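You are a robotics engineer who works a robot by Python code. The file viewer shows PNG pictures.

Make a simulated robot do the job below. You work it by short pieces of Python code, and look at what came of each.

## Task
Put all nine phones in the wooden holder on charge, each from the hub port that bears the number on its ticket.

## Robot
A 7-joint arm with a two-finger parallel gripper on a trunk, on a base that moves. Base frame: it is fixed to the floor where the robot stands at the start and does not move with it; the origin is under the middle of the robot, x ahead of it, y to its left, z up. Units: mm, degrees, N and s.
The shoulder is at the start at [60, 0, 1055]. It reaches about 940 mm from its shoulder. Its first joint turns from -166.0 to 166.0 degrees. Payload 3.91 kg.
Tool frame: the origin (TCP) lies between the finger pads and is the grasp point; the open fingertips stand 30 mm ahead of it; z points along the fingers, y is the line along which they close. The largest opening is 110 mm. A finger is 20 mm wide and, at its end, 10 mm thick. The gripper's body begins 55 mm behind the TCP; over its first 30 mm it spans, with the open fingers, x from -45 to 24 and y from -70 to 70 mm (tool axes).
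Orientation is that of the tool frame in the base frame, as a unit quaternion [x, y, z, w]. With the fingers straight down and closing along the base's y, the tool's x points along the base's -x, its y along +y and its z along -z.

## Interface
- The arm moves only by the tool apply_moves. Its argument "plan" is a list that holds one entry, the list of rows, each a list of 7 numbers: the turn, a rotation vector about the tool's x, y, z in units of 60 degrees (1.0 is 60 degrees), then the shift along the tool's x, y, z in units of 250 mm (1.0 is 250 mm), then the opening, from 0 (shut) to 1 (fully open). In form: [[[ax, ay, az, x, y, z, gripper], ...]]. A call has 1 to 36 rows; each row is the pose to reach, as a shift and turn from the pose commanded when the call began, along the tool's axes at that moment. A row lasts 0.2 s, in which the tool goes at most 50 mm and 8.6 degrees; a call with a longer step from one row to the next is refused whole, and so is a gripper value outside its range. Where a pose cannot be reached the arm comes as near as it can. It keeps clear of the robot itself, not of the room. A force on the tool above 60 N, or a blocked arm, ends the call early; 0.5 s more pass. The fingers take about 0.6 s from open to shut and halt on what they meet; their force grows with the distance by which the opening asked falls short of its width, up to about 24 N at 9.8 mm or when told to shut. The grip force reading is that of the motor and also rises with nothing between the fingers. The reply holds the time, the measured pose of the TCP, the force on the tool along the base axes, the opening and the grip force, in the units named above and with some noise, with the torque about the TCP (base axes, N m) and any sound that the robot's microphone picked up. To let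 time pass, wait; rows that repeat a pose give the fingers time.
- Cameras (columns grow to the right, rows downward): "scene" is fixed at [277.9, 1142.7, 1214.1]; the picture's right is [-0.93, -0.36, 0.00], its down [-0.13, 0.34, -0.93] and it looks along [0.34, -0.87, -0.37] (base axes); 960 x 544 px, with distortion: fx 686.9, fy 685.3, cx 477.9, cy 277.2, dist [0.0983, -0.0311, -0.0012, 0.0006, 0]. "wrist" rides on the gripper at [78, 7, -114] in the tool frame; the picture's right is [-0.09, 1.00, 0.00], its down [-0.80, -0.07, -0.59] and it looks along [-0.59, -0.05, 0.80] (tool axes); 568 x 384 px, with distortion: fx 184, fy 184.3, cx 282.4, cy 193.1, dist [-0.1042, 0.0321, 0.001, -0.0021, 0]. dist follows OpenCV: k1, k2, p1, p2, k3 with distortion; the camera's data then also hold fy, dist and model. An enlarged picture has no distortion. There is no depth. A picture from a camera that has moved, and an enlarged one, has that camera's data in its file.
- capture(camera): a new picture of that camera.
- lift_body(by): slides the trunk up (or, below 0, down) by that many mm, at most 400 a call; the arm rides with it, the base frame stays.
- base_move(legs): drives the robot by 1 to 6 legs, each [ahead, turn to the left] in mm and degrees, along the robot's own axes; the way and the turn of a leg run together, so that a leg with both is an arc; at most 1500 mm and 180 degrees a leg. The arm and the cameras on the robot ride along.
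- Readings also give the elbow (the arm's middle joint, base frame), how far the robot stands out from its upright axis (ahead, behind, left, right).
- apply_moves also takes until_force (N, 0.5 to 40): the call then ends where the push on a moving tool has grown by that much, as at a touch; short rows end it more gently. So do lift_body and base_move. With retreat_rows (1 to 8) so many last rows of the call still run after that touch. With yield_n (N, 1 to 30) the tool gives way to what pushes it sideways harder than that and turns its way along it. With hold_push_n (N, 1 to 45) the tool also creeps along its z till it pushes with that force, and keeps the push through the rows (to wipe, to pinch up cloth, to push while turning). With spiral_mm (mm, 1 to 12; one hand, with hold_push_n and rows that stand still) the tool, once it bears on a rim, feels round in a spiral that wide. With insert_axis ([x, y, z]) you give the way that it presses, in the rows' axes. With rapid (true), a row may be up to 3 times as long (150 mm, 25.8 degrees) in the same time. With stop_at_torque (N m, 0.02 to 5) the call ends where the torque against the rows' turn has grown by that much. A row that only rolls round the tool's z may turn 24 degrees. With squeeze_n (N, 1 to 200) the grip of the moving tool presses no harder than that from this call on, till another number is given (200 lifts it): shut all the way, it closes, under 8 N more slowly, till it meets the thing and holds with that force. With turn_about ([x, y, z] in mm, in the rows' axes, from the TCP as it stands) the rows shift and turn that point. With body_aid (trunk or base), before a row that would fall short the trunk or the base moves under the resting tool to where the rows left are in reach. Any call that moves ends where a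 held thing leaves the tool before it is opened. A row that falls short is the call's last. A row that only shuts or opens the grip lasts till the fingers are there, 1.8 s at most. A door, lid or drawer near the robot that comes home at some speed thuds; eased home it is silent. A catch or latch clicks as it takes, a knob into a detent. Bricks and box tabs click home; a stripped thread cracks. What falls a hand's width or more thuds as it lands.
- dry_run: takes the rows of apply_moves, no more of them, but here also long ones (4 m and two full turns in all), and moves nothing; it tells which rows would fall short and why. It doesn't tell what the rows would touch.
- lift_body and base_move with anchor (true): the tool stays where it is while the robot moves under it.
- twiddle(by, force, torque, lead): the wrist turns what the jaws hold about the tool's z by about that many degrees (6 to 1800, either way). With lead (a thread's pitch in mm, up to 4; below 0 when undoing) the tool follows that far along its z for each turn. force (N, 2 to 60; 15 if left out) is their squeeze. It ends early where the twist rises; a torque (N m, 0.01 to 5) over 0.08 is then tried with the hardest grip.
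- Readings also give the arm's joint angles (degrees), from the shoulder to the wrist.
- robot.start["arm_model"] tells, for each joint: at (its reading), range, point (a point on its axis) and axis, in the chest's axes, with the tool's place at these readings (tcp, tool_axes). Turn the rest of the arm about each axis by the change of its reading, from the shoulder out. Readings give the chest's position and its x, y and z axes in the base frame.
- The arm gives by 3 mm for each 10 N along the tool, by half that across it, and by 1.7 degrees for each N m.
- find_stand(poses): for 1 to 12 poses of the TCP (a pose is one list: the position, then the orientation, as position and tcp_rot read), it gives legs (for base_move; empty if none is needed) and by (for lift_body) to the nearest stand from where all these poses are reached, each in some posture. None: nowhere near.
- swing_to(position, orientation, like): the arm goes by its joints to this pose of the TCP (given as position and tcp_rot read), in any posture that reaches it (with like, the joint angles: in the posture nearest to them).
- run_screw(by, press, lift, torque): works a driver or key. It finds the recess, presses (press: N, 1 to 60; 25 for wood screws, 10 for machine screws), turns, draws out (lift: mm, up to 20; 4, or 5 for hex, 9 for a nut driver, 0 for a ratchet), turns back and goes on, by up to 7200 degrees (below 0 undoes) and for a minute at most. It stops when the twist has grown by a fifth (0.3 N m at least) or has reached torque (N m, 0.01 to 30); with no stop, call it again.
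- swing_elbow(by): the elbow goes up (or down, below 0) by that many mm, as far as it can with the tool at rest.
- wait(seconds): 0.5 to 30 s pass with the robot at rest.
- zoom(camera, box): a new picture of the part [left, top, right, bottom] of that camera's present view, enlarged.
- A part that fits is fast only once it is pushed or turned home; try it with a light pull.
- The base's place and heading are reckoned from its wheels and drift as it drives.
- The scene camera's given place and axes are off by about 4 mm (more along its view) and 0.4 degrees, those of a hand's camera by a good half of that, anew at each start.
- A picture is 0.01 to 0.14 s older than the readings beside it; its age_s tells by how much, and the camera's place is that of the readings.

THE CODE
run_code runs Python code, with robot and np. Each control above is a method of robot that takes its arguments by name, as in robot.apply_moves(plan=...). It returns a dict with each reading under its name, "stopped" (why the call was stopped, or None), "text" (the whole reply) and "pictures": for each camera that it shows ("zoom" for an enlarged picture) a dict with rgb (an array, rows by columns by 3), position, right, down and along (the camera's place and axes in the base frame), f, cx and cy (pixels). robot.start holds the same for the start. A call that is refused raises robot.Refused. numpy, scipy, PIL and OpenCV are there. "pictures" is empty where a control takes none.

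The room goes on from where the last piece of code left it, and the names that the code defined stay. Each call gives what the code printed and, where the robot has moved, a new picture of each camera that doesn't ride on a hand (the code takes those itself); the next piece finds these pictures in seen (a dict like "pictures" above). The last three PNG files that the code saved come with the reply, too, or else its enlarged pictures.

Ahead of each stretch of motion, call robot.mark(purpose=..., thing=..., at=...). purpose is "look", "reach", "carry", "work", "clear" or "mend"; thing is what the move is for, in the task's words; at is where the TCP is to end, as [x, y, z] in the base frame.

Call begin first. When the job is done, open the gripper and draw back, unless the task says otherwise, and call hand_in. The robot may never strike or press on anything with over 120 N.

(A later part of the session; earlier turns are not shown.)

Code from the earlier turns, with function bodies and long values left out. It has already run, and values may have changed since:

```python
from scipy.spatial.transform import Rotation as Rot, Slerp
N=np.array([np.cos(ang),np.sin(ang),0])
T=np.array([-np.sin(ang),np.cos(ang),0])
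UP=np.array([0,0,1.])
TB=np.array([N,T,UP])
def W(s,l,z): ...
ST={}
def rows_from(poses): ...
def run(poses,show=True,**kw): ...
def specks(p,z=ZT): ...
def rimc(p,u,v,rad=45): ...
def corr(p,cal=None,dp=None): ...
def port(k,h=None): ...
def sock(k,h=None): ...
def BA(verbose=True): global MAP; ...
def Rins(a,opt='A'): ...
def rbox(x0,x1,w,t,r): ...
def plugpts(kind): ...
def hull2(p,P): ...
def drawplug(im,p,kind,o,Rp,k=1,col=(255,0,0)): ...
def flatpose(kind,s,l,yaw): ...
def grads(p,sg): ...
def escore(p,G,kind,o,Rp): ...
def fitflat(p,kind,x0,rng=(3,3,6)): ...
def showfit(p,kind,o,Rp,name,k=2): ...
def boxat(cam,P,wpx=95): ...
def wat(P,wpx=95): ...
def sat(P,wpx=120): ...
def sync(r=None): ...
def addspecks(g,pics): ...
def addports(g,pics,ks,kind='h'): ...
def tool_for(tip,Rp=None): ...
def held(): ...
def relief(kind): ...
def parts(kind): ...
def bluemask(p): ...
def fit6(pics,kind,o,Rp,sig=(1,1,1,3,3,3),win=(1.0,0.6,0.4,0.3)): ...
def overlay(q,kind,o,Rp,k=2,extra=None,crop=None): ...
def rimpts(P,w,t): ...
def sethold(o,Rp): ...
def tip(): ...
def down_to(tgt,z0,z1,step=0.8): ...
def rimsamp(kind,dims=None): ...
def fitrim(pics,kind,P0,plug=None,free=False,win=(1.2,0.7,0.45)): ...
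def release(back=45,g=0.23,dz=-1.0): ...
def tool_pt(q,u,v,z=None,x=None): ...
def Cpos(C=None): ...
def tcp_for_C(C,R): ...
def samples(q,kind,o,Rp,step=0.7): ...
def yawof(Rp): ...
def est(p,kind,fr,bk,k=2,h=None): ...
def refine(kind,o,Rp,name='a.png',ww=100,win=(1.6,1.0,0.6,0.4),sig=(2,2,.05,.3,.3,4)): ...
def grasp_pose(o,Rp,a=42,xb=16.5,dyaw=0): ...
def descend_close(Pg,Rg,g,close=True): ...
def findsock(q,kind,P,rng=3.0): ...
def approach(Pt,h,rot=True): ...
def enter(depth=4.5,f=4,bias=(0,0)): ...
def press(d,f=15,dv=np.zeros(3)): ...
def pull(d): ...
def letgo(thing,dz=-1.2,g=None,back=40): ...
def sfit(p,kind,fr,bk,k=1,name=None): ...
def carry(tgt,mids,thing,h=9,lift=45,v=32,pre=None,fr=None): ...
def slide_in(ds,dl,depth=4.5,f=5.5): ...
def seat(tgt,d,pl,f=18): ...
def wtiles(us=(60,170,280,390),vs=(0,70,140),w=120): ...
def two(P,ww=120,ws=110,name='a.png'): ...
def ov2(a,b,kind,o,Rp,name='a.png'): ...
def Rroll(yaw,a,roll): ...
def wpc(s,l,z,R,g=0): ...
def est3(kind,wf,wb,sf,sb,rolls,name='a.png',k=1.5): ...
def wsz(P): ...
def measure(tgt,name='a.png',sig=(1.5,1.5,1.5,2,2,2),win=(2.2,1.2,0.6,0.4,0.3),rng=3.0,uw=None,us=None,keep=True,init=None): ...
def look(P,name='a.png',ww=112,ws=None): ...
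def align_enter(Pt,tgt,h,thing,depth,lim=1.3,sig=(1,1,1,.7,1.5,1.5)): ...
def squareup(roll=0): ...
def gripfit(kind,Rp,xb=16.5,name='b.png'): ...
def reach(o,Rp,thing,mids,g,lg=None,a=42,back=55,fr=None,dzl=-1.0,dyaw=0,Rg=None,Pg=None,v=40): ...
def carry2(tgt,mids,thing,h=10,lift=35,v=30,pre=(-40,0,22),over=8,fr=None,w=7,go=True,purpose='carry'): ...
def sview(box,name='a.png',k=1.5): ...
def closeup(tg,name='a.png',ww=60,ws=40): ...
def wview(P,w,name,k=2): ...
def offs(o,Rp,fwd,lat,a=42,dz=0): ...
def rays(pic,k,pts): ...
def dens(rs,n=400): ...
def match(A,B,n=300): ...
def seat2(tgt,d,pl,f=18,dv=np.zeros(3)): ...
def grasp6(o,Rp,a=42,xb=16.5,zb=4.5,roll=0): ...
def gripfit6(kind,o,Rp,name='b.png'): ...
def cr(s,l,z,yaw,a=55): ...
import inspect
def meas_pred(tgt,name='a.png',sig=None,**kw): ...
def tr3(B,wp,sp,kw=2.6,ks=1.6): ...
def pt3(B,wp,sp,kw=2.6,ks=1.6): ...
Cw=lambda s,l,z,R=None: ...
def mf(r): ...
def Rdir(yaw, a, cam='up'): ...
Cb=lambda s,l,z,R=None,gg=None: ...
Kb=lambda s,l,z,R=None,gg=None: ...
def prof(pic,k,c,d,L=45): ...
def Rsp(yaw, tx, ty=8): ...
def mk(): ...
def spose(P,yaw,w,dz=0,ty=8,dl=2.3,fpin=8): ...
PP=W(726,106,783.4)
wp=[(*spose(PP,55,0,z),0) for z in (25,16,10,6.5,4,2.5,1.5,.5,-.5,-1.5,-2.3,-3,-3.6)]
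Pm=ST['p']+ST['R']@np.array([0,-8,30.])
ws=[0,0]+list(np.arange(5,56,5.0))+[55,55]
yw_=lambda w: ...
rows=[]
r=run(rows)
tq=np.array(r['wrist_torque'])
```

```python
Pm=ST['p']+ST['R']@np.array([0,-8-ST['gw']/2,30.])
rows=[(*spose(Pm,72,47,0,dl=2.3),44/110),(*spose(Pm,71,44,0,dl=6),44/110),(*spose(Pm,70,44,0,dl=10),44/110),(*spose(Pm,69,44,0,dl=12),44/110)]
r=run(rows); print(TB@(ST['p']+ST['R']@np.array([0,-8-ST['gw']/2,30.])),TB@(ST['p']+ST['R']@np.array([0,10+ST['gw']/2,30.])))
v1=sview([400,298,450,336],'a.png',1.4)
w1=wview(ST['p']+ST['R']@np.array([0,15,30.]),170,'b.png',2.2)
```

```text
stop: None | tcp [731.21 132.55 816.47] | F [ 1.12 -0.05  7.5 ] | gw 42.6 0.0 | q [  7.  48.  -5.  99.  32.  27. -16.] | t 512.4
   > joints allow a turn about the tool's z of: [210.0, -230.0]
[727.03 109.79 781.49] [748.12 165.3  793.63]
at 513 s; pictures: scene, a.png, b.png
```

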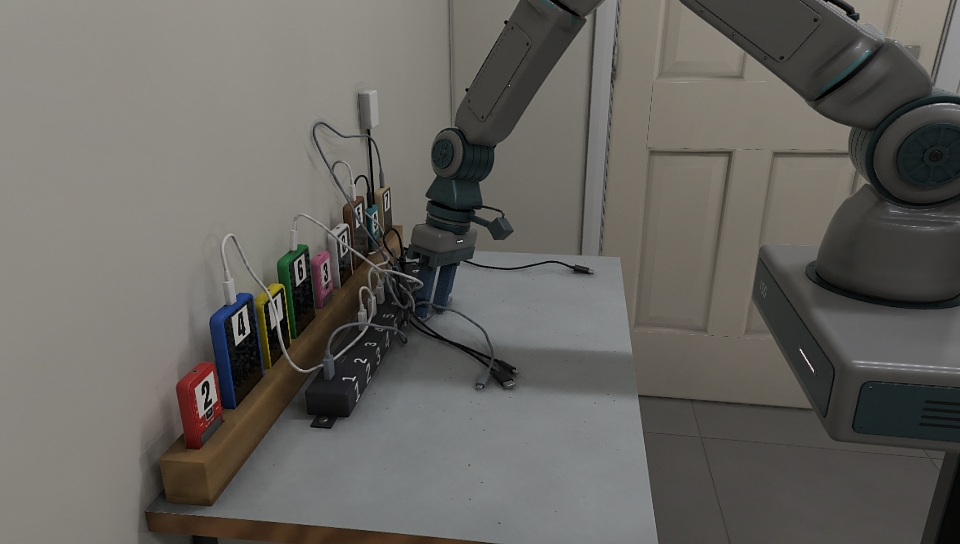

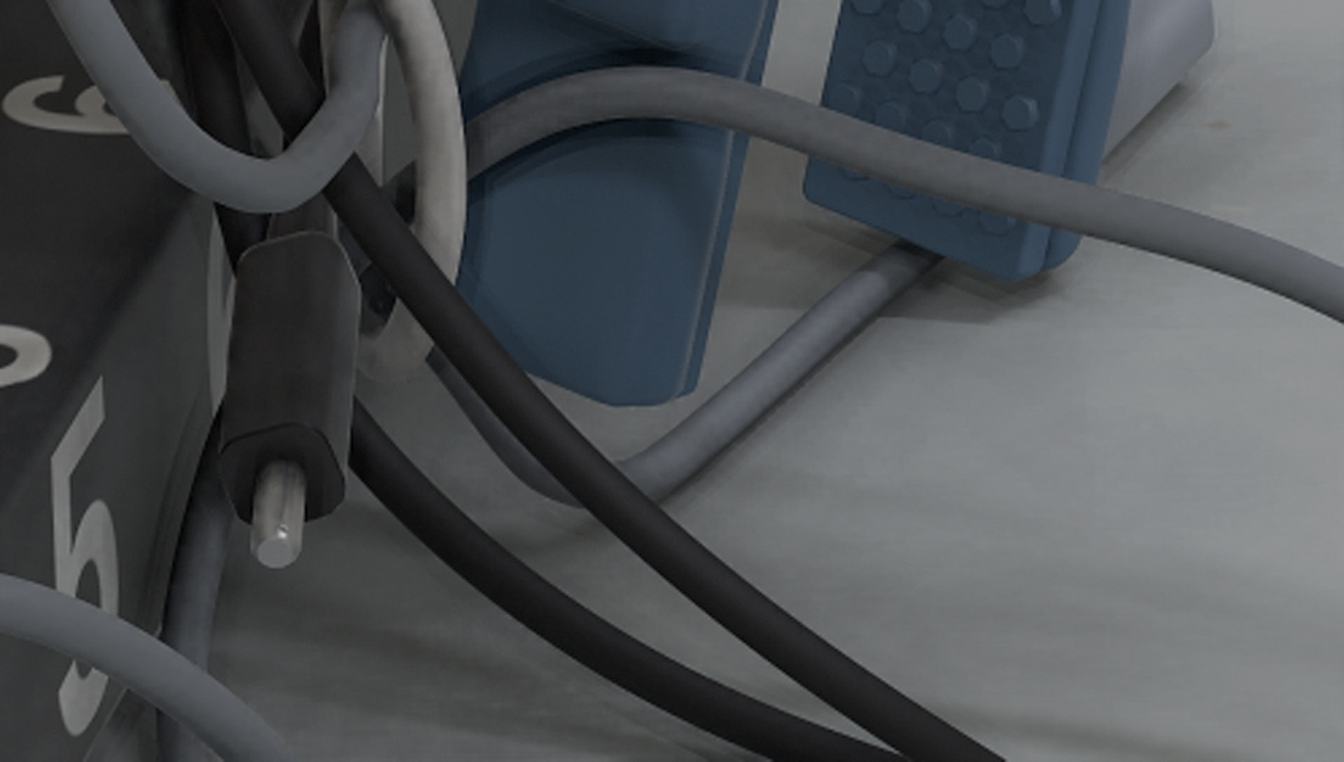

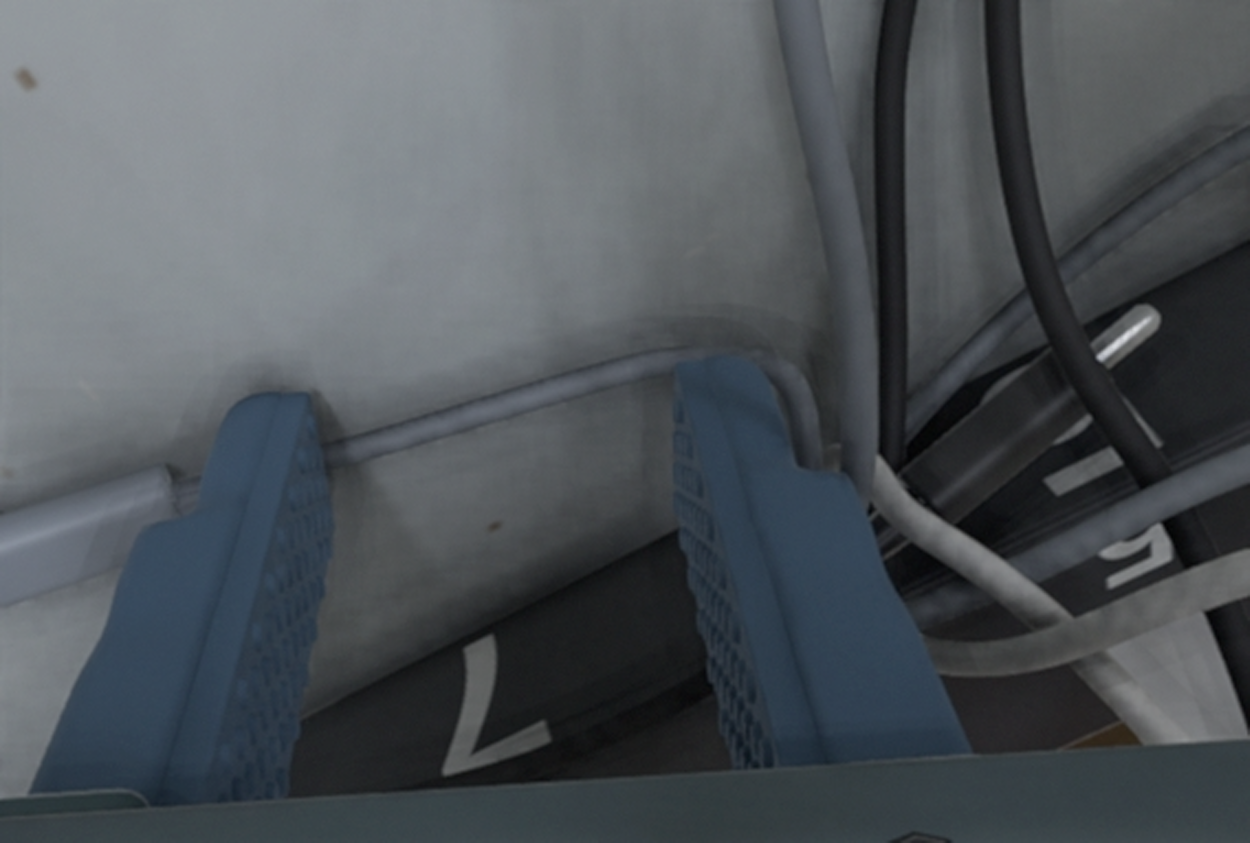

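```python
Pm=ST['p']+ST['R']@np.array([0,-8-ST['gw']/2,30.]); s0=(TB@Pm)[0]
from scipy.optimize import brentq
yawD=lambda w: brentq(lambda y: s0+(w+18)*np.cos(np.radians(y))+10*np.sin(np.radians(y))-765.5,30,89)
seq=[(42,66,40),(38,62,38),(42,yawD(42),38),(47,yawD(47),44),(52,yawD(52),49),(57,yawD(57),54),(62,yawD(62),59),(67,yawD(67),64),(70,yawD(70),70),(70,yawD(70),70)]
rows=[(*spose(Pm,y,w,0,dl=11),wg/110) for w,y,wg in seq]
r=run(rows); print(TB@(ST['p']+ST['R']@np.array([0,-8-ST['gw']/2,30.])),TB@(ST['p']+ST['R']@np.array([0,10+ST['gw']/2,30.])),r['wrist_torque'])
v1=sview([380,290,460,350],'a.png',1.5)
w1=wview(ST['p']+ST['R']@np.array([0,15,30.]),200,'b.png',2.2)
```

```text
stop: None | tcp [735.35 145.44 817.83] | F [-1.15 -3.63  4.4 ] | gw 58.9 0.1 | q [  0.  48. -10.  98.  28.  28. -11.] | t 514.9
   > joints allow a turn about the tool's z of: [210.0, -230.0]
[728.01 112.66 783.56] [753.68 184.48 793.42] [-0.31, -0.01, -0.02]
at 516 s; pictures: scene, a.png, b.png
```

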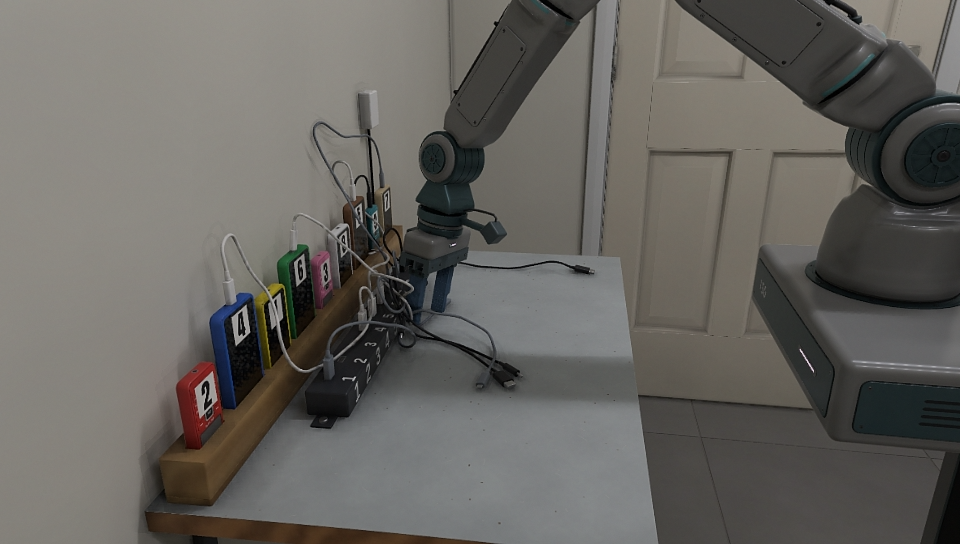

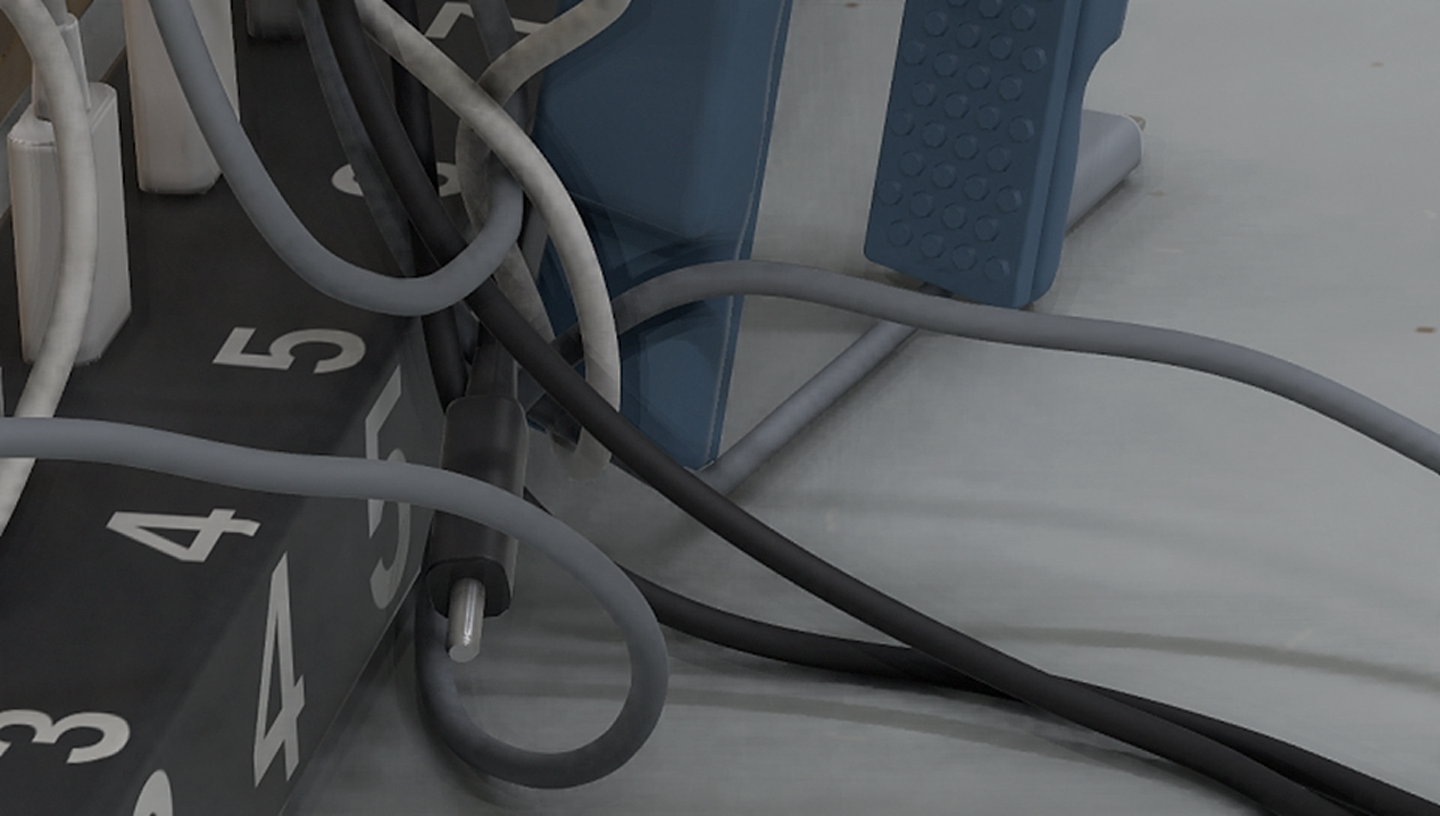

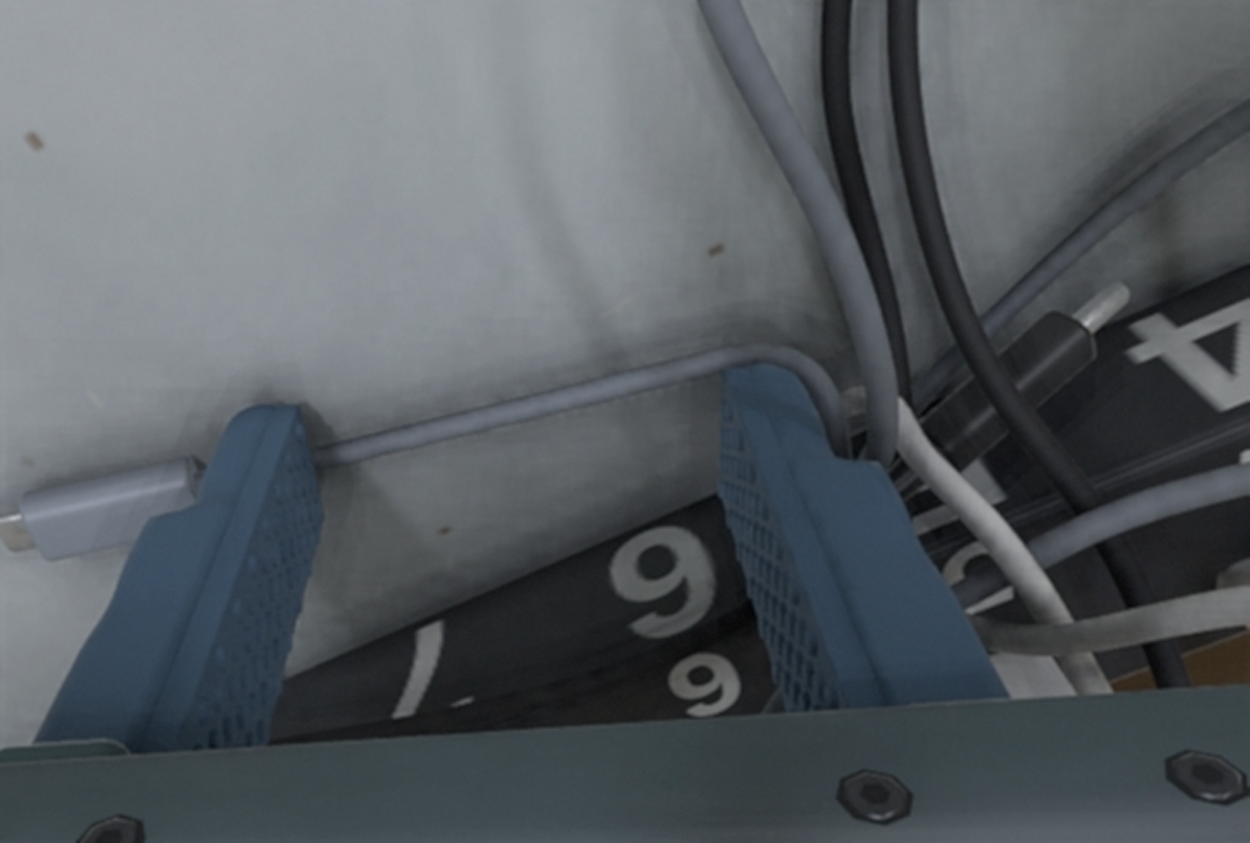

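```python
Pm=ST['p']+ST['R']@np.array([0,-8-ST['gw']/2,30.])
seq=[(56,69,52,12),(50,67,48,16),(50,67,48,19),(55,69,53,19),(60,70,58,19),(65,71,63,19),(70,72,68,19),(74,73,74,19),(74,73,74,19)]
rows=[(*spose(Pm,y,w,-0.5,dl=dl_),wg/110) for w,y,wg,dl_ in seq]
r=run(rows); print(TB@(ST['p']+ST['R']@np.array([0,-8-ST['gw']/2,30.])),TB@(ST['p']+ST['R']@np.array([0,10+ST['gw']/2,30.])),r['wrist_torque'])
v1=sview([380,285,460,345],'a.png',1.5)
w1=wview(ST['p']+ST['R']@np.array([0,15,30.]),200,'b.png',2.2)
```

```text
stop: None | tcp [735.23 149.65 820.7 ] | F [ 0.23 -2.52  6.4 ] | gw 72.7 0.2 | q [  6.  48.  -4.  98.  30.  28. -17.] | t 521.6
   > joints allow a turn about the tool's z of: [210.0, -230.0]
[728.52 112.85 782.39] [754.16 197.77 801.33] [-0.29, -0.05, -0.03]
at 522 s; pictures: scene, a.png, b.png
```

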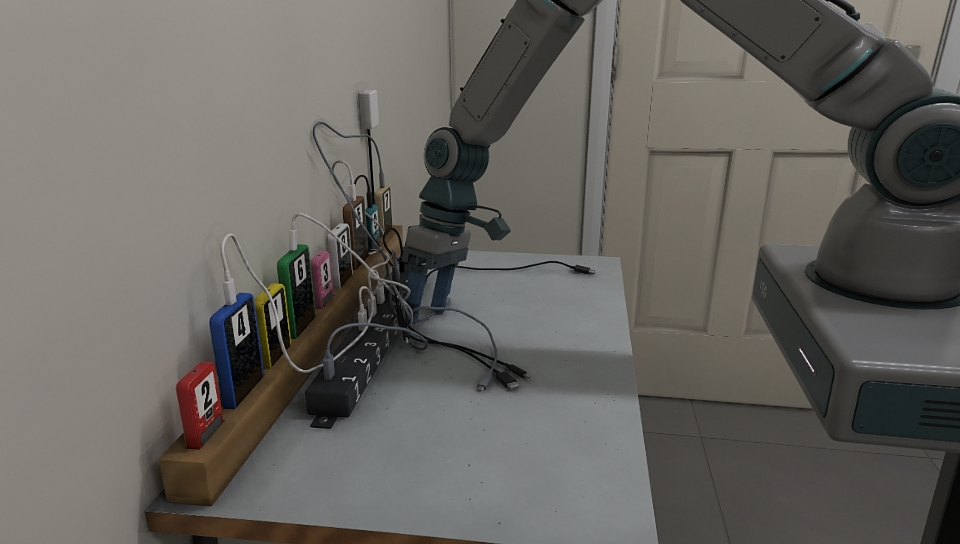

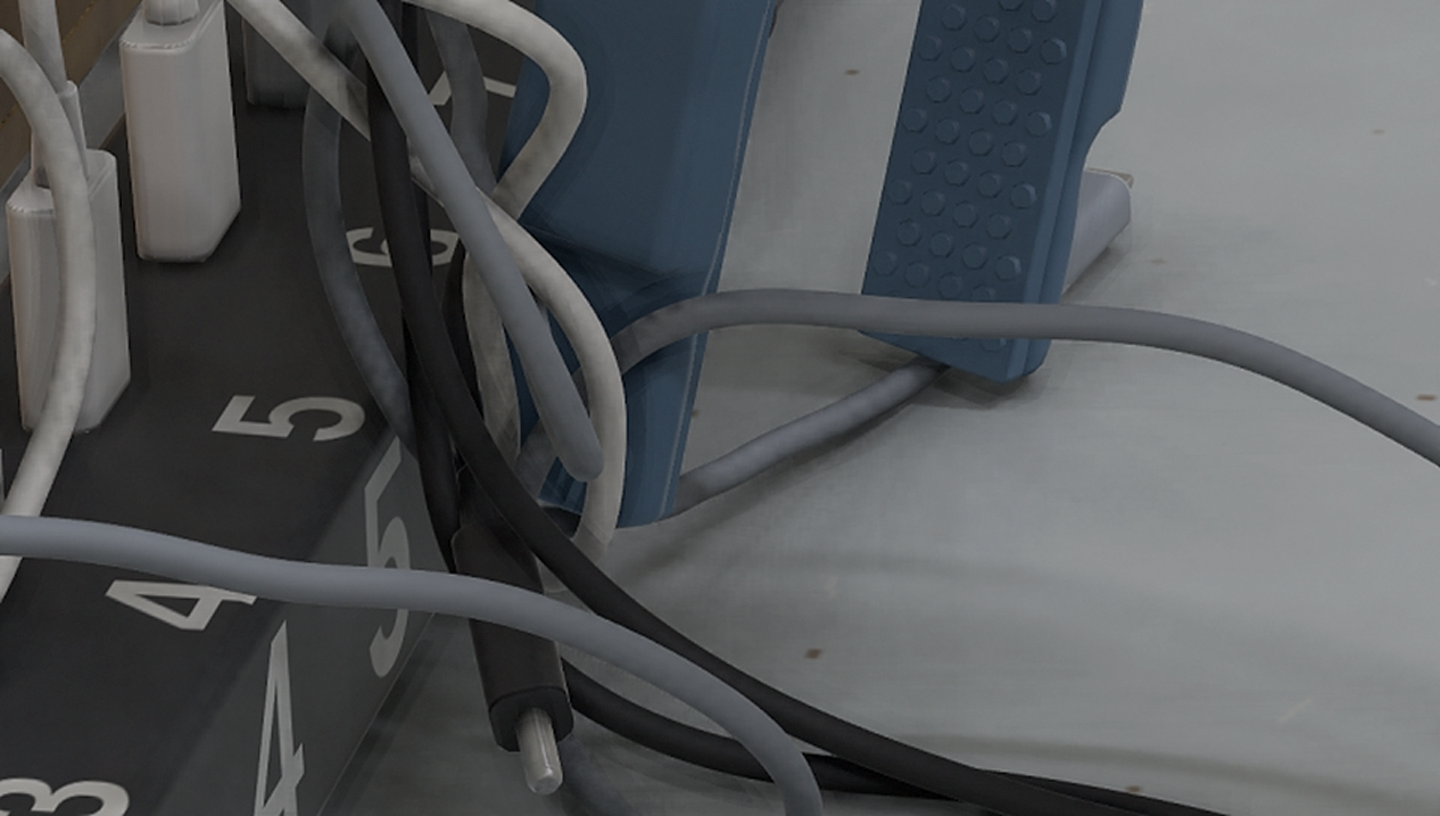

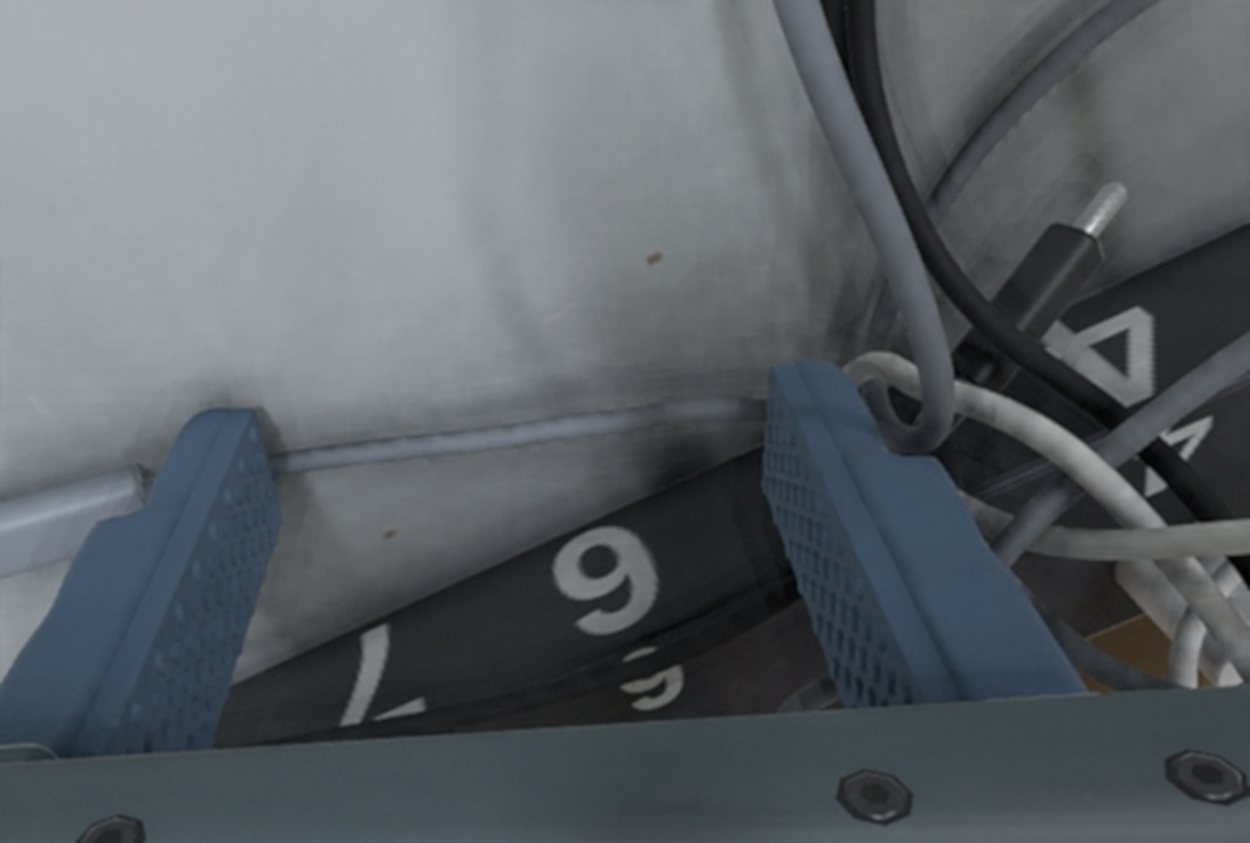

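```python
Pm=ST['p']+ST['R']@np.array([0,-8-ST['gw']/2,30.]); s0=(TB@Pm)[0]
yawD=lambda w: brentq(lambda y: s0+(w+18)*np.cos(np.radians(y))+10*np.sin(np.radians(y))-763,30,89)
ws=[77,82,87,92,97,102,107,110,110]; wg=[74,79,84,89,94,99,104,110,110]
R00=spose(Pm,73,ST['gw'],0,dl=19)[1]; print(np.degrees(Rot.from_matrix(R00.T@ST['R']).as_rotvec()))
rows=[(*spose(Pm,yawD(w),w,-0.4*i/8,dl=19),g_/110) for i,(w,g_) in enumerate(zip(ws,wg))]
r=run(rows); print(TB@(ST['p']+ST['R']@np.array([0,-8-ST['gw']/2,30.])),TB@(ST['p']+ST['R']@np.array([0,10+ST['gw']/2,30.])),r['wrist_torque'])
v1=sview([360,270,470,360],'a.png',1.5)
w1=wview(ST['p']+ST['R']@np.array([0,15,30.]),260,'b.png',2.4)
```

```text
[ 0.24 -0.03 -0.23]
stop: None | tcp [736.19 171.12 822.46] | F [-0.06 -2.45  4.7 ] | gw 109.0 0.0 | q [  2.  47.  -6.  98.  27.  28. -17.] | t 523.9
   > joints allow a turn about the tool's z of: [220.0, -220.0]
[729.16 114.42 783.18] [753.71 237.37 803.4 ] [-0.4, -0.06, -0.06]
at 524 s; pictures: scene, a.png, b.png
```

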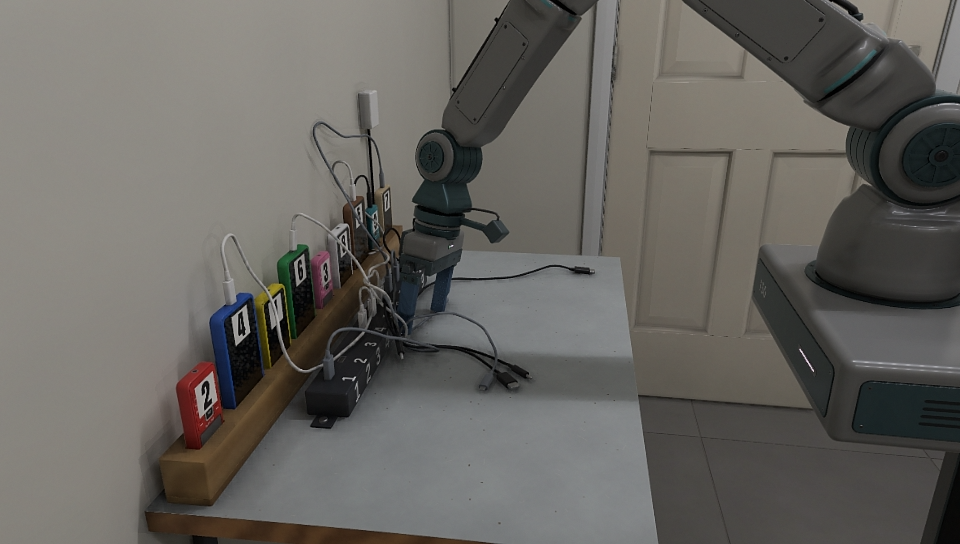

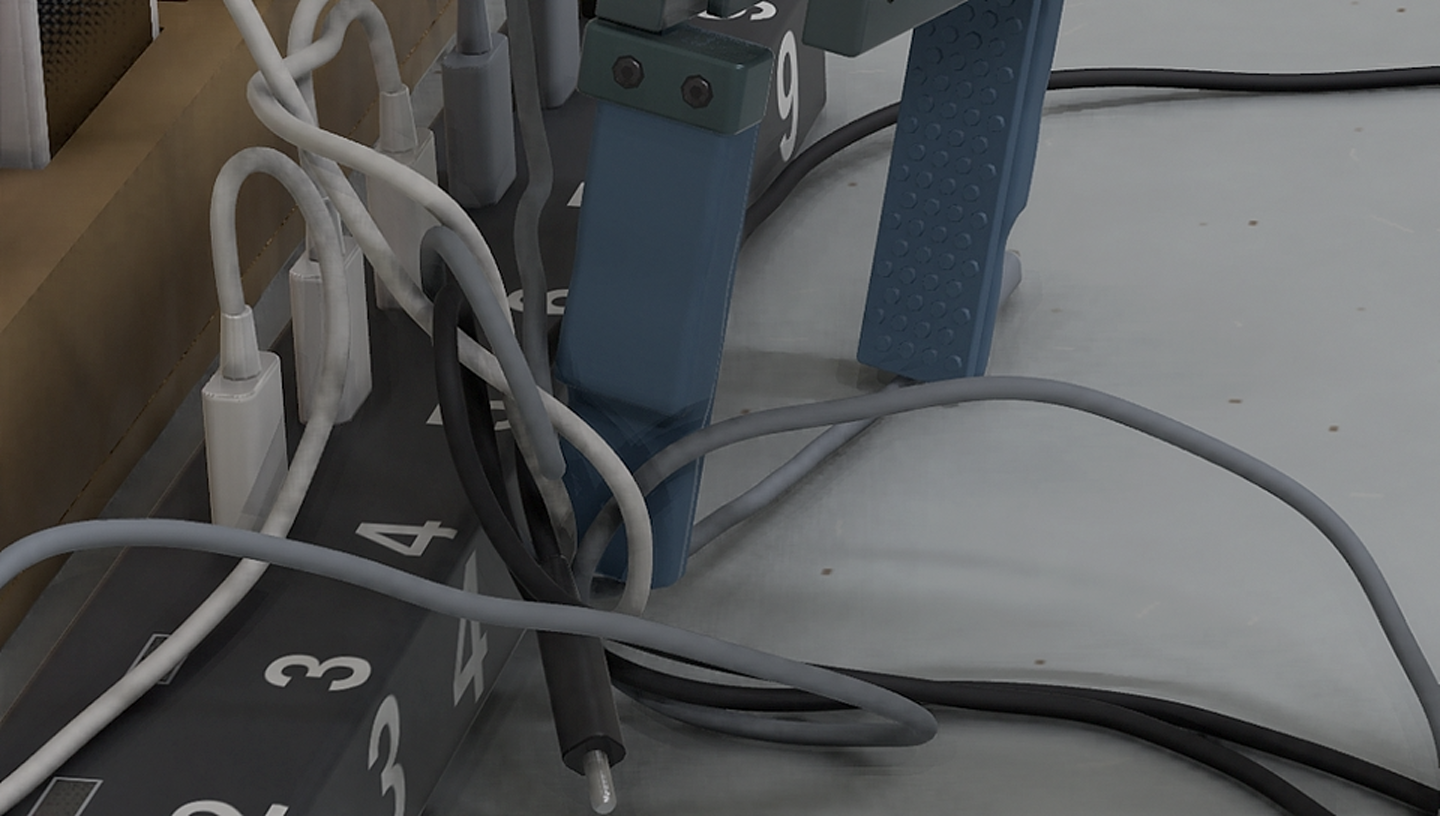

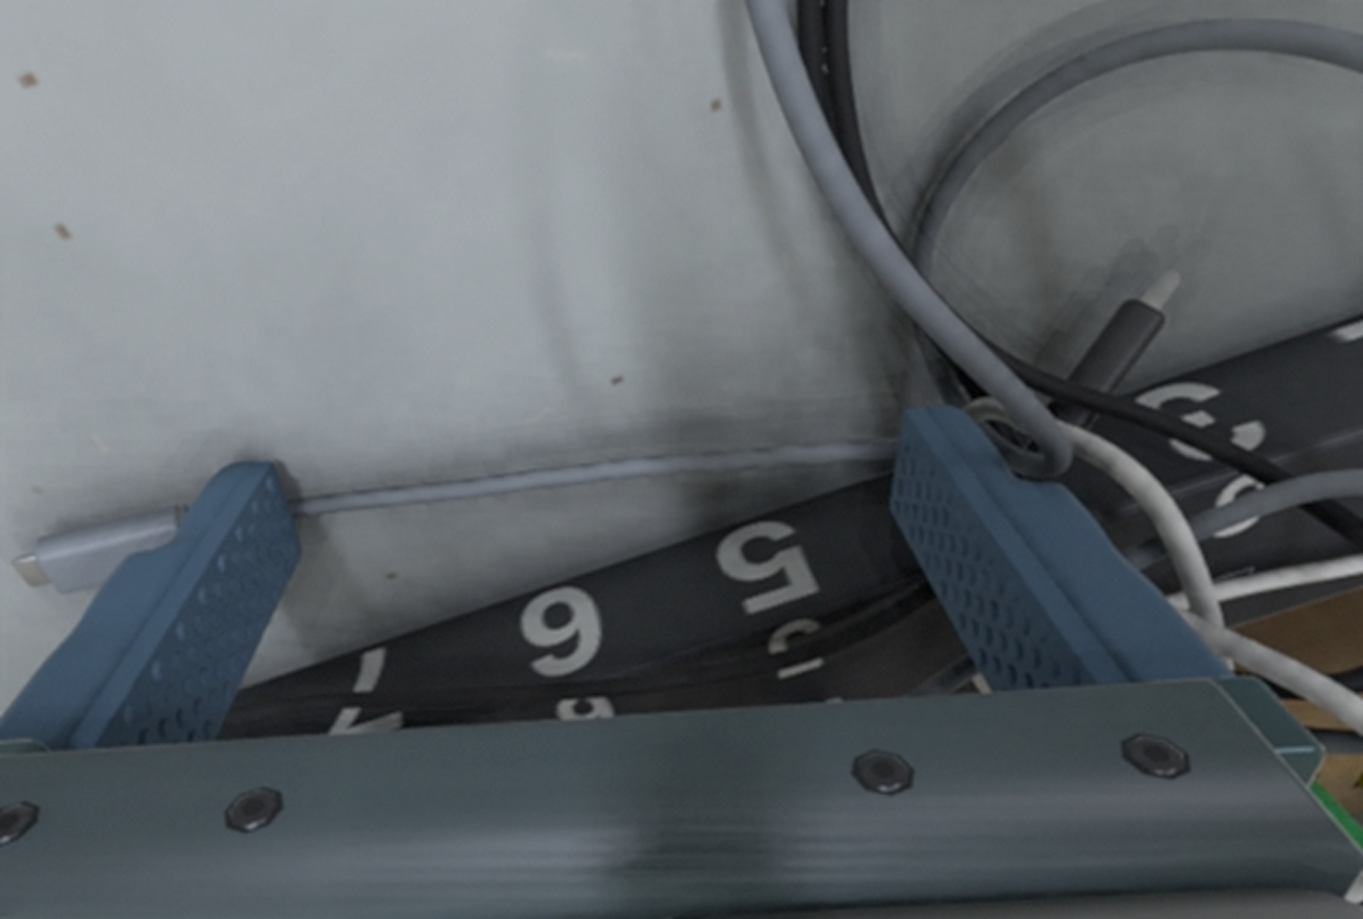

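```python
F2=ST['p']+ST['R']@np.array([0,10+ST['gw']/2,30.]); yy=ST['R'][:,1]; ysp=np.degrees(np.arctan2(yy@T,yy@N)); print(TB@F2,ysp)
def spose2(F2,w,z1):
    tx=np.degrees(np.arcsin((F2[2]-z1)/(w+18))); R=Rsp(ysp,tx,8); return F2-R@np.array([0,w/2+10,30.]),R
F2u=F2+1.0*UP
rows=[(*spose2(F2u,109,788),1),(*spose2(F2u,103,791),1),(*spose2(F2u,92,793),98/110),(*spose2(F2u,80,795),86/110),(*spose2(F2u,70,796),74/110),(*spose2(F2u,68,795),68/110)]
r=run(rows,show=False)
F2=ST['p']+ST['R']@np.array([0,10+ST['gw']/2,30.]); print(TB@F2,ST['gw'])
w1=wview(ST['p']+ST['R']@np.array([0,0,30.]),220,'b.png',2.2)
v1=sview([380,285,470,355],'a.png',1.5)
```

```text
[753.71 237.37 803.4 ] 78.71085279623021
[753.17 239.42 801.06] 68.5
at 526 s; pictures: scene, b.png, a.png
```

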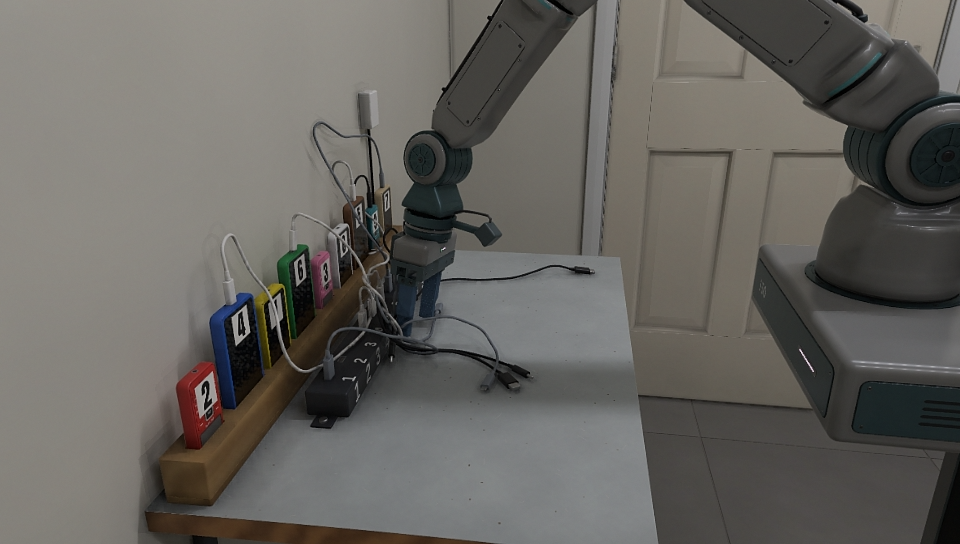

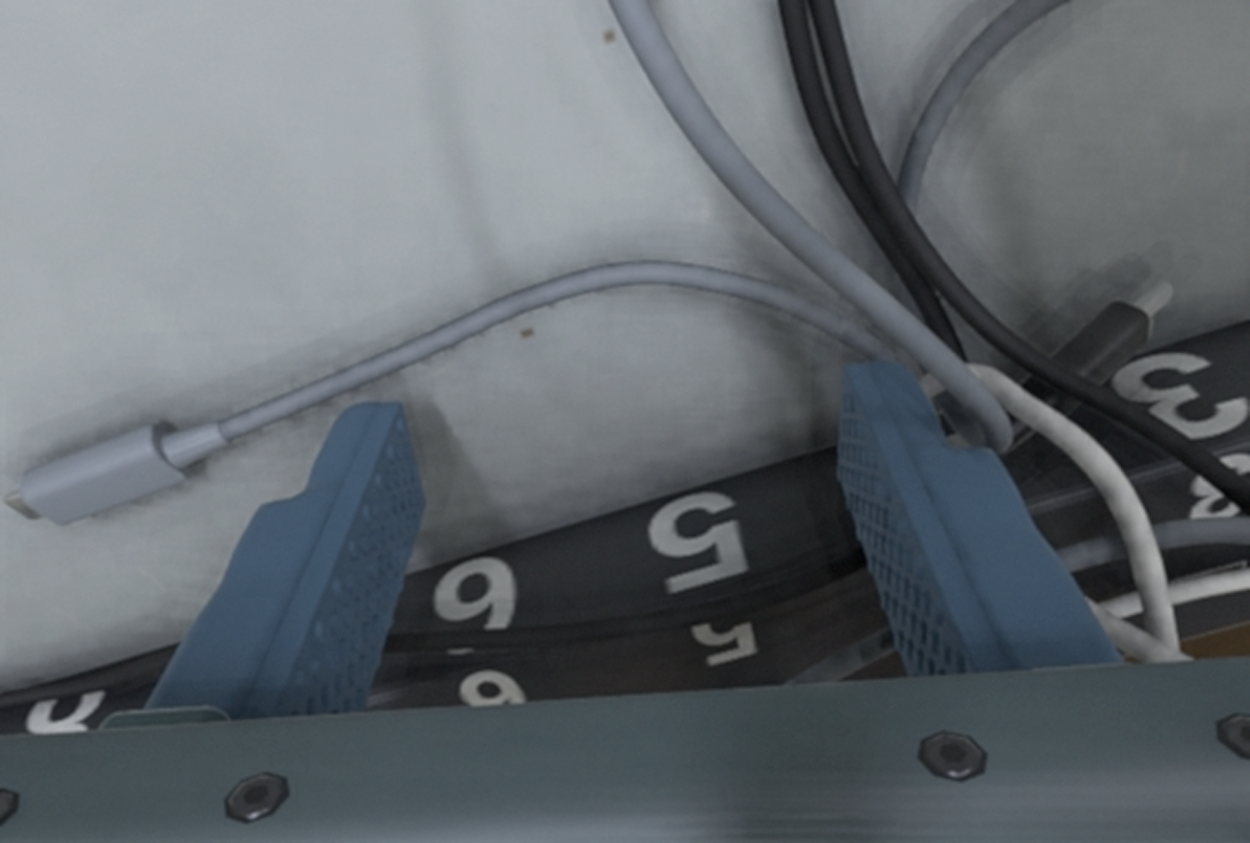

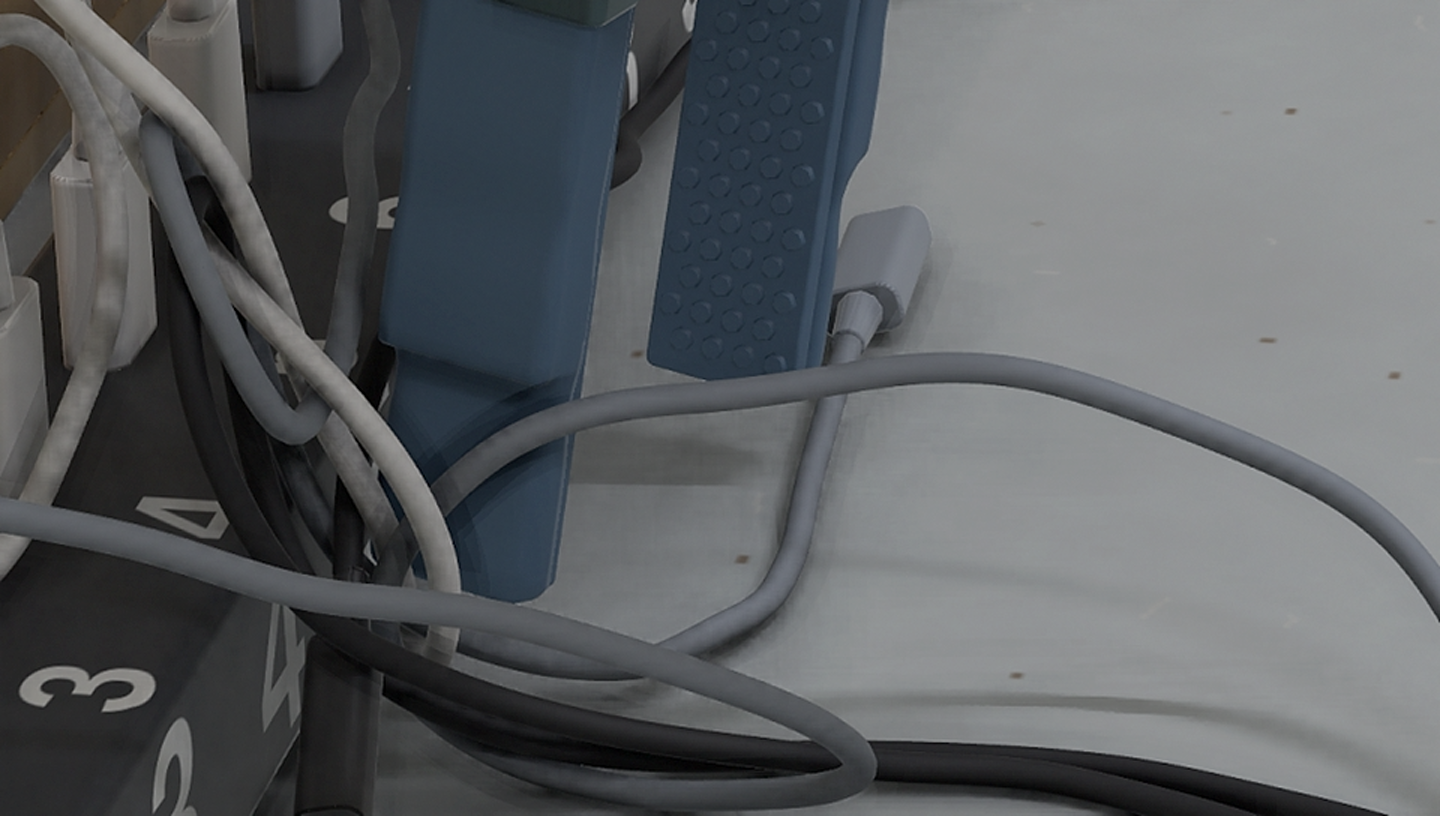

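```python
B6_=dict(w=w1,s=v1)
X=np.array(tr3(B6_,[(228,432),(330,385),(450,332),(550,288),(640,272),(740,285),(850,330),(890,355)],[(848,345),(825,430),(800,520),(770,595),(690,645),(600,668),(510,660),(465,645)],2.2,1.5)[0]); print(X)
f2=TB@F2; D=np.hypot(X[:,0]-f2[0],X[:,1]-f2[1]); w0=60
pin=np.array([np.interp(w0+16,D[::-1],X[::-1,k]) for k in range(3)]); ysp=np.degrees(np.arctan2(f2[1]-pin[1],f2[0]-pin[0]+1.5)); print(pin,ysp)
F2u=F2+2*UP
rows=[(*spose2(F2u,w0+2,796),w0/110)]+[(*spose2(F2u,w0,z),w0/110) for z in (792,788,785.5,784,783,782,781,780.2,779.4,778.6)]
ysv=ysp; ysp=(ysp+78.7)/2; rows=[(*spose2(F2u,64,796),64/110)]+rows; ysp=ysv
r=run(rows,until_force=9); print(TB@(ST['p']+ST['R']@np.array([0,-8-ST['gw']/2,30.])),TB@(ST['p']+ST['R']@np.array([0,10+ST['gw']/2,30.])),r['wrist_torque'])
w1=wview(ST['p']+ST['R']@np.array([0,0,30.]),220,'b.png',2.2)
v1=sview([380,285,470,355],'a.png',1.5)
```

```text
[[727 135 786]
 [726 150 785]
 [725 165 784]
 [724 179 782]
 [724 194 782]
 [725 209 784]
 [732 222 786]
 [740 234 789]]
[724.71 169.01 783.43] 66.95110597134874
stop: None | tcp [730.08 196.89 822.5 ] | F [-2.28 -1.42  8.3 ] | gw 59.9 0.0 | q [  7.  46.   2. 103.  38.  22. -16.] | t 528.5
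   > joints allow a turn about the tool's z of: [210.0, -240.0]
[723.49 170.38 782.57] [752.54 238.57 806.55] [-0.33, 0.09, -0.09]
at 529 s; pictures: scene, b.png, a.png
```

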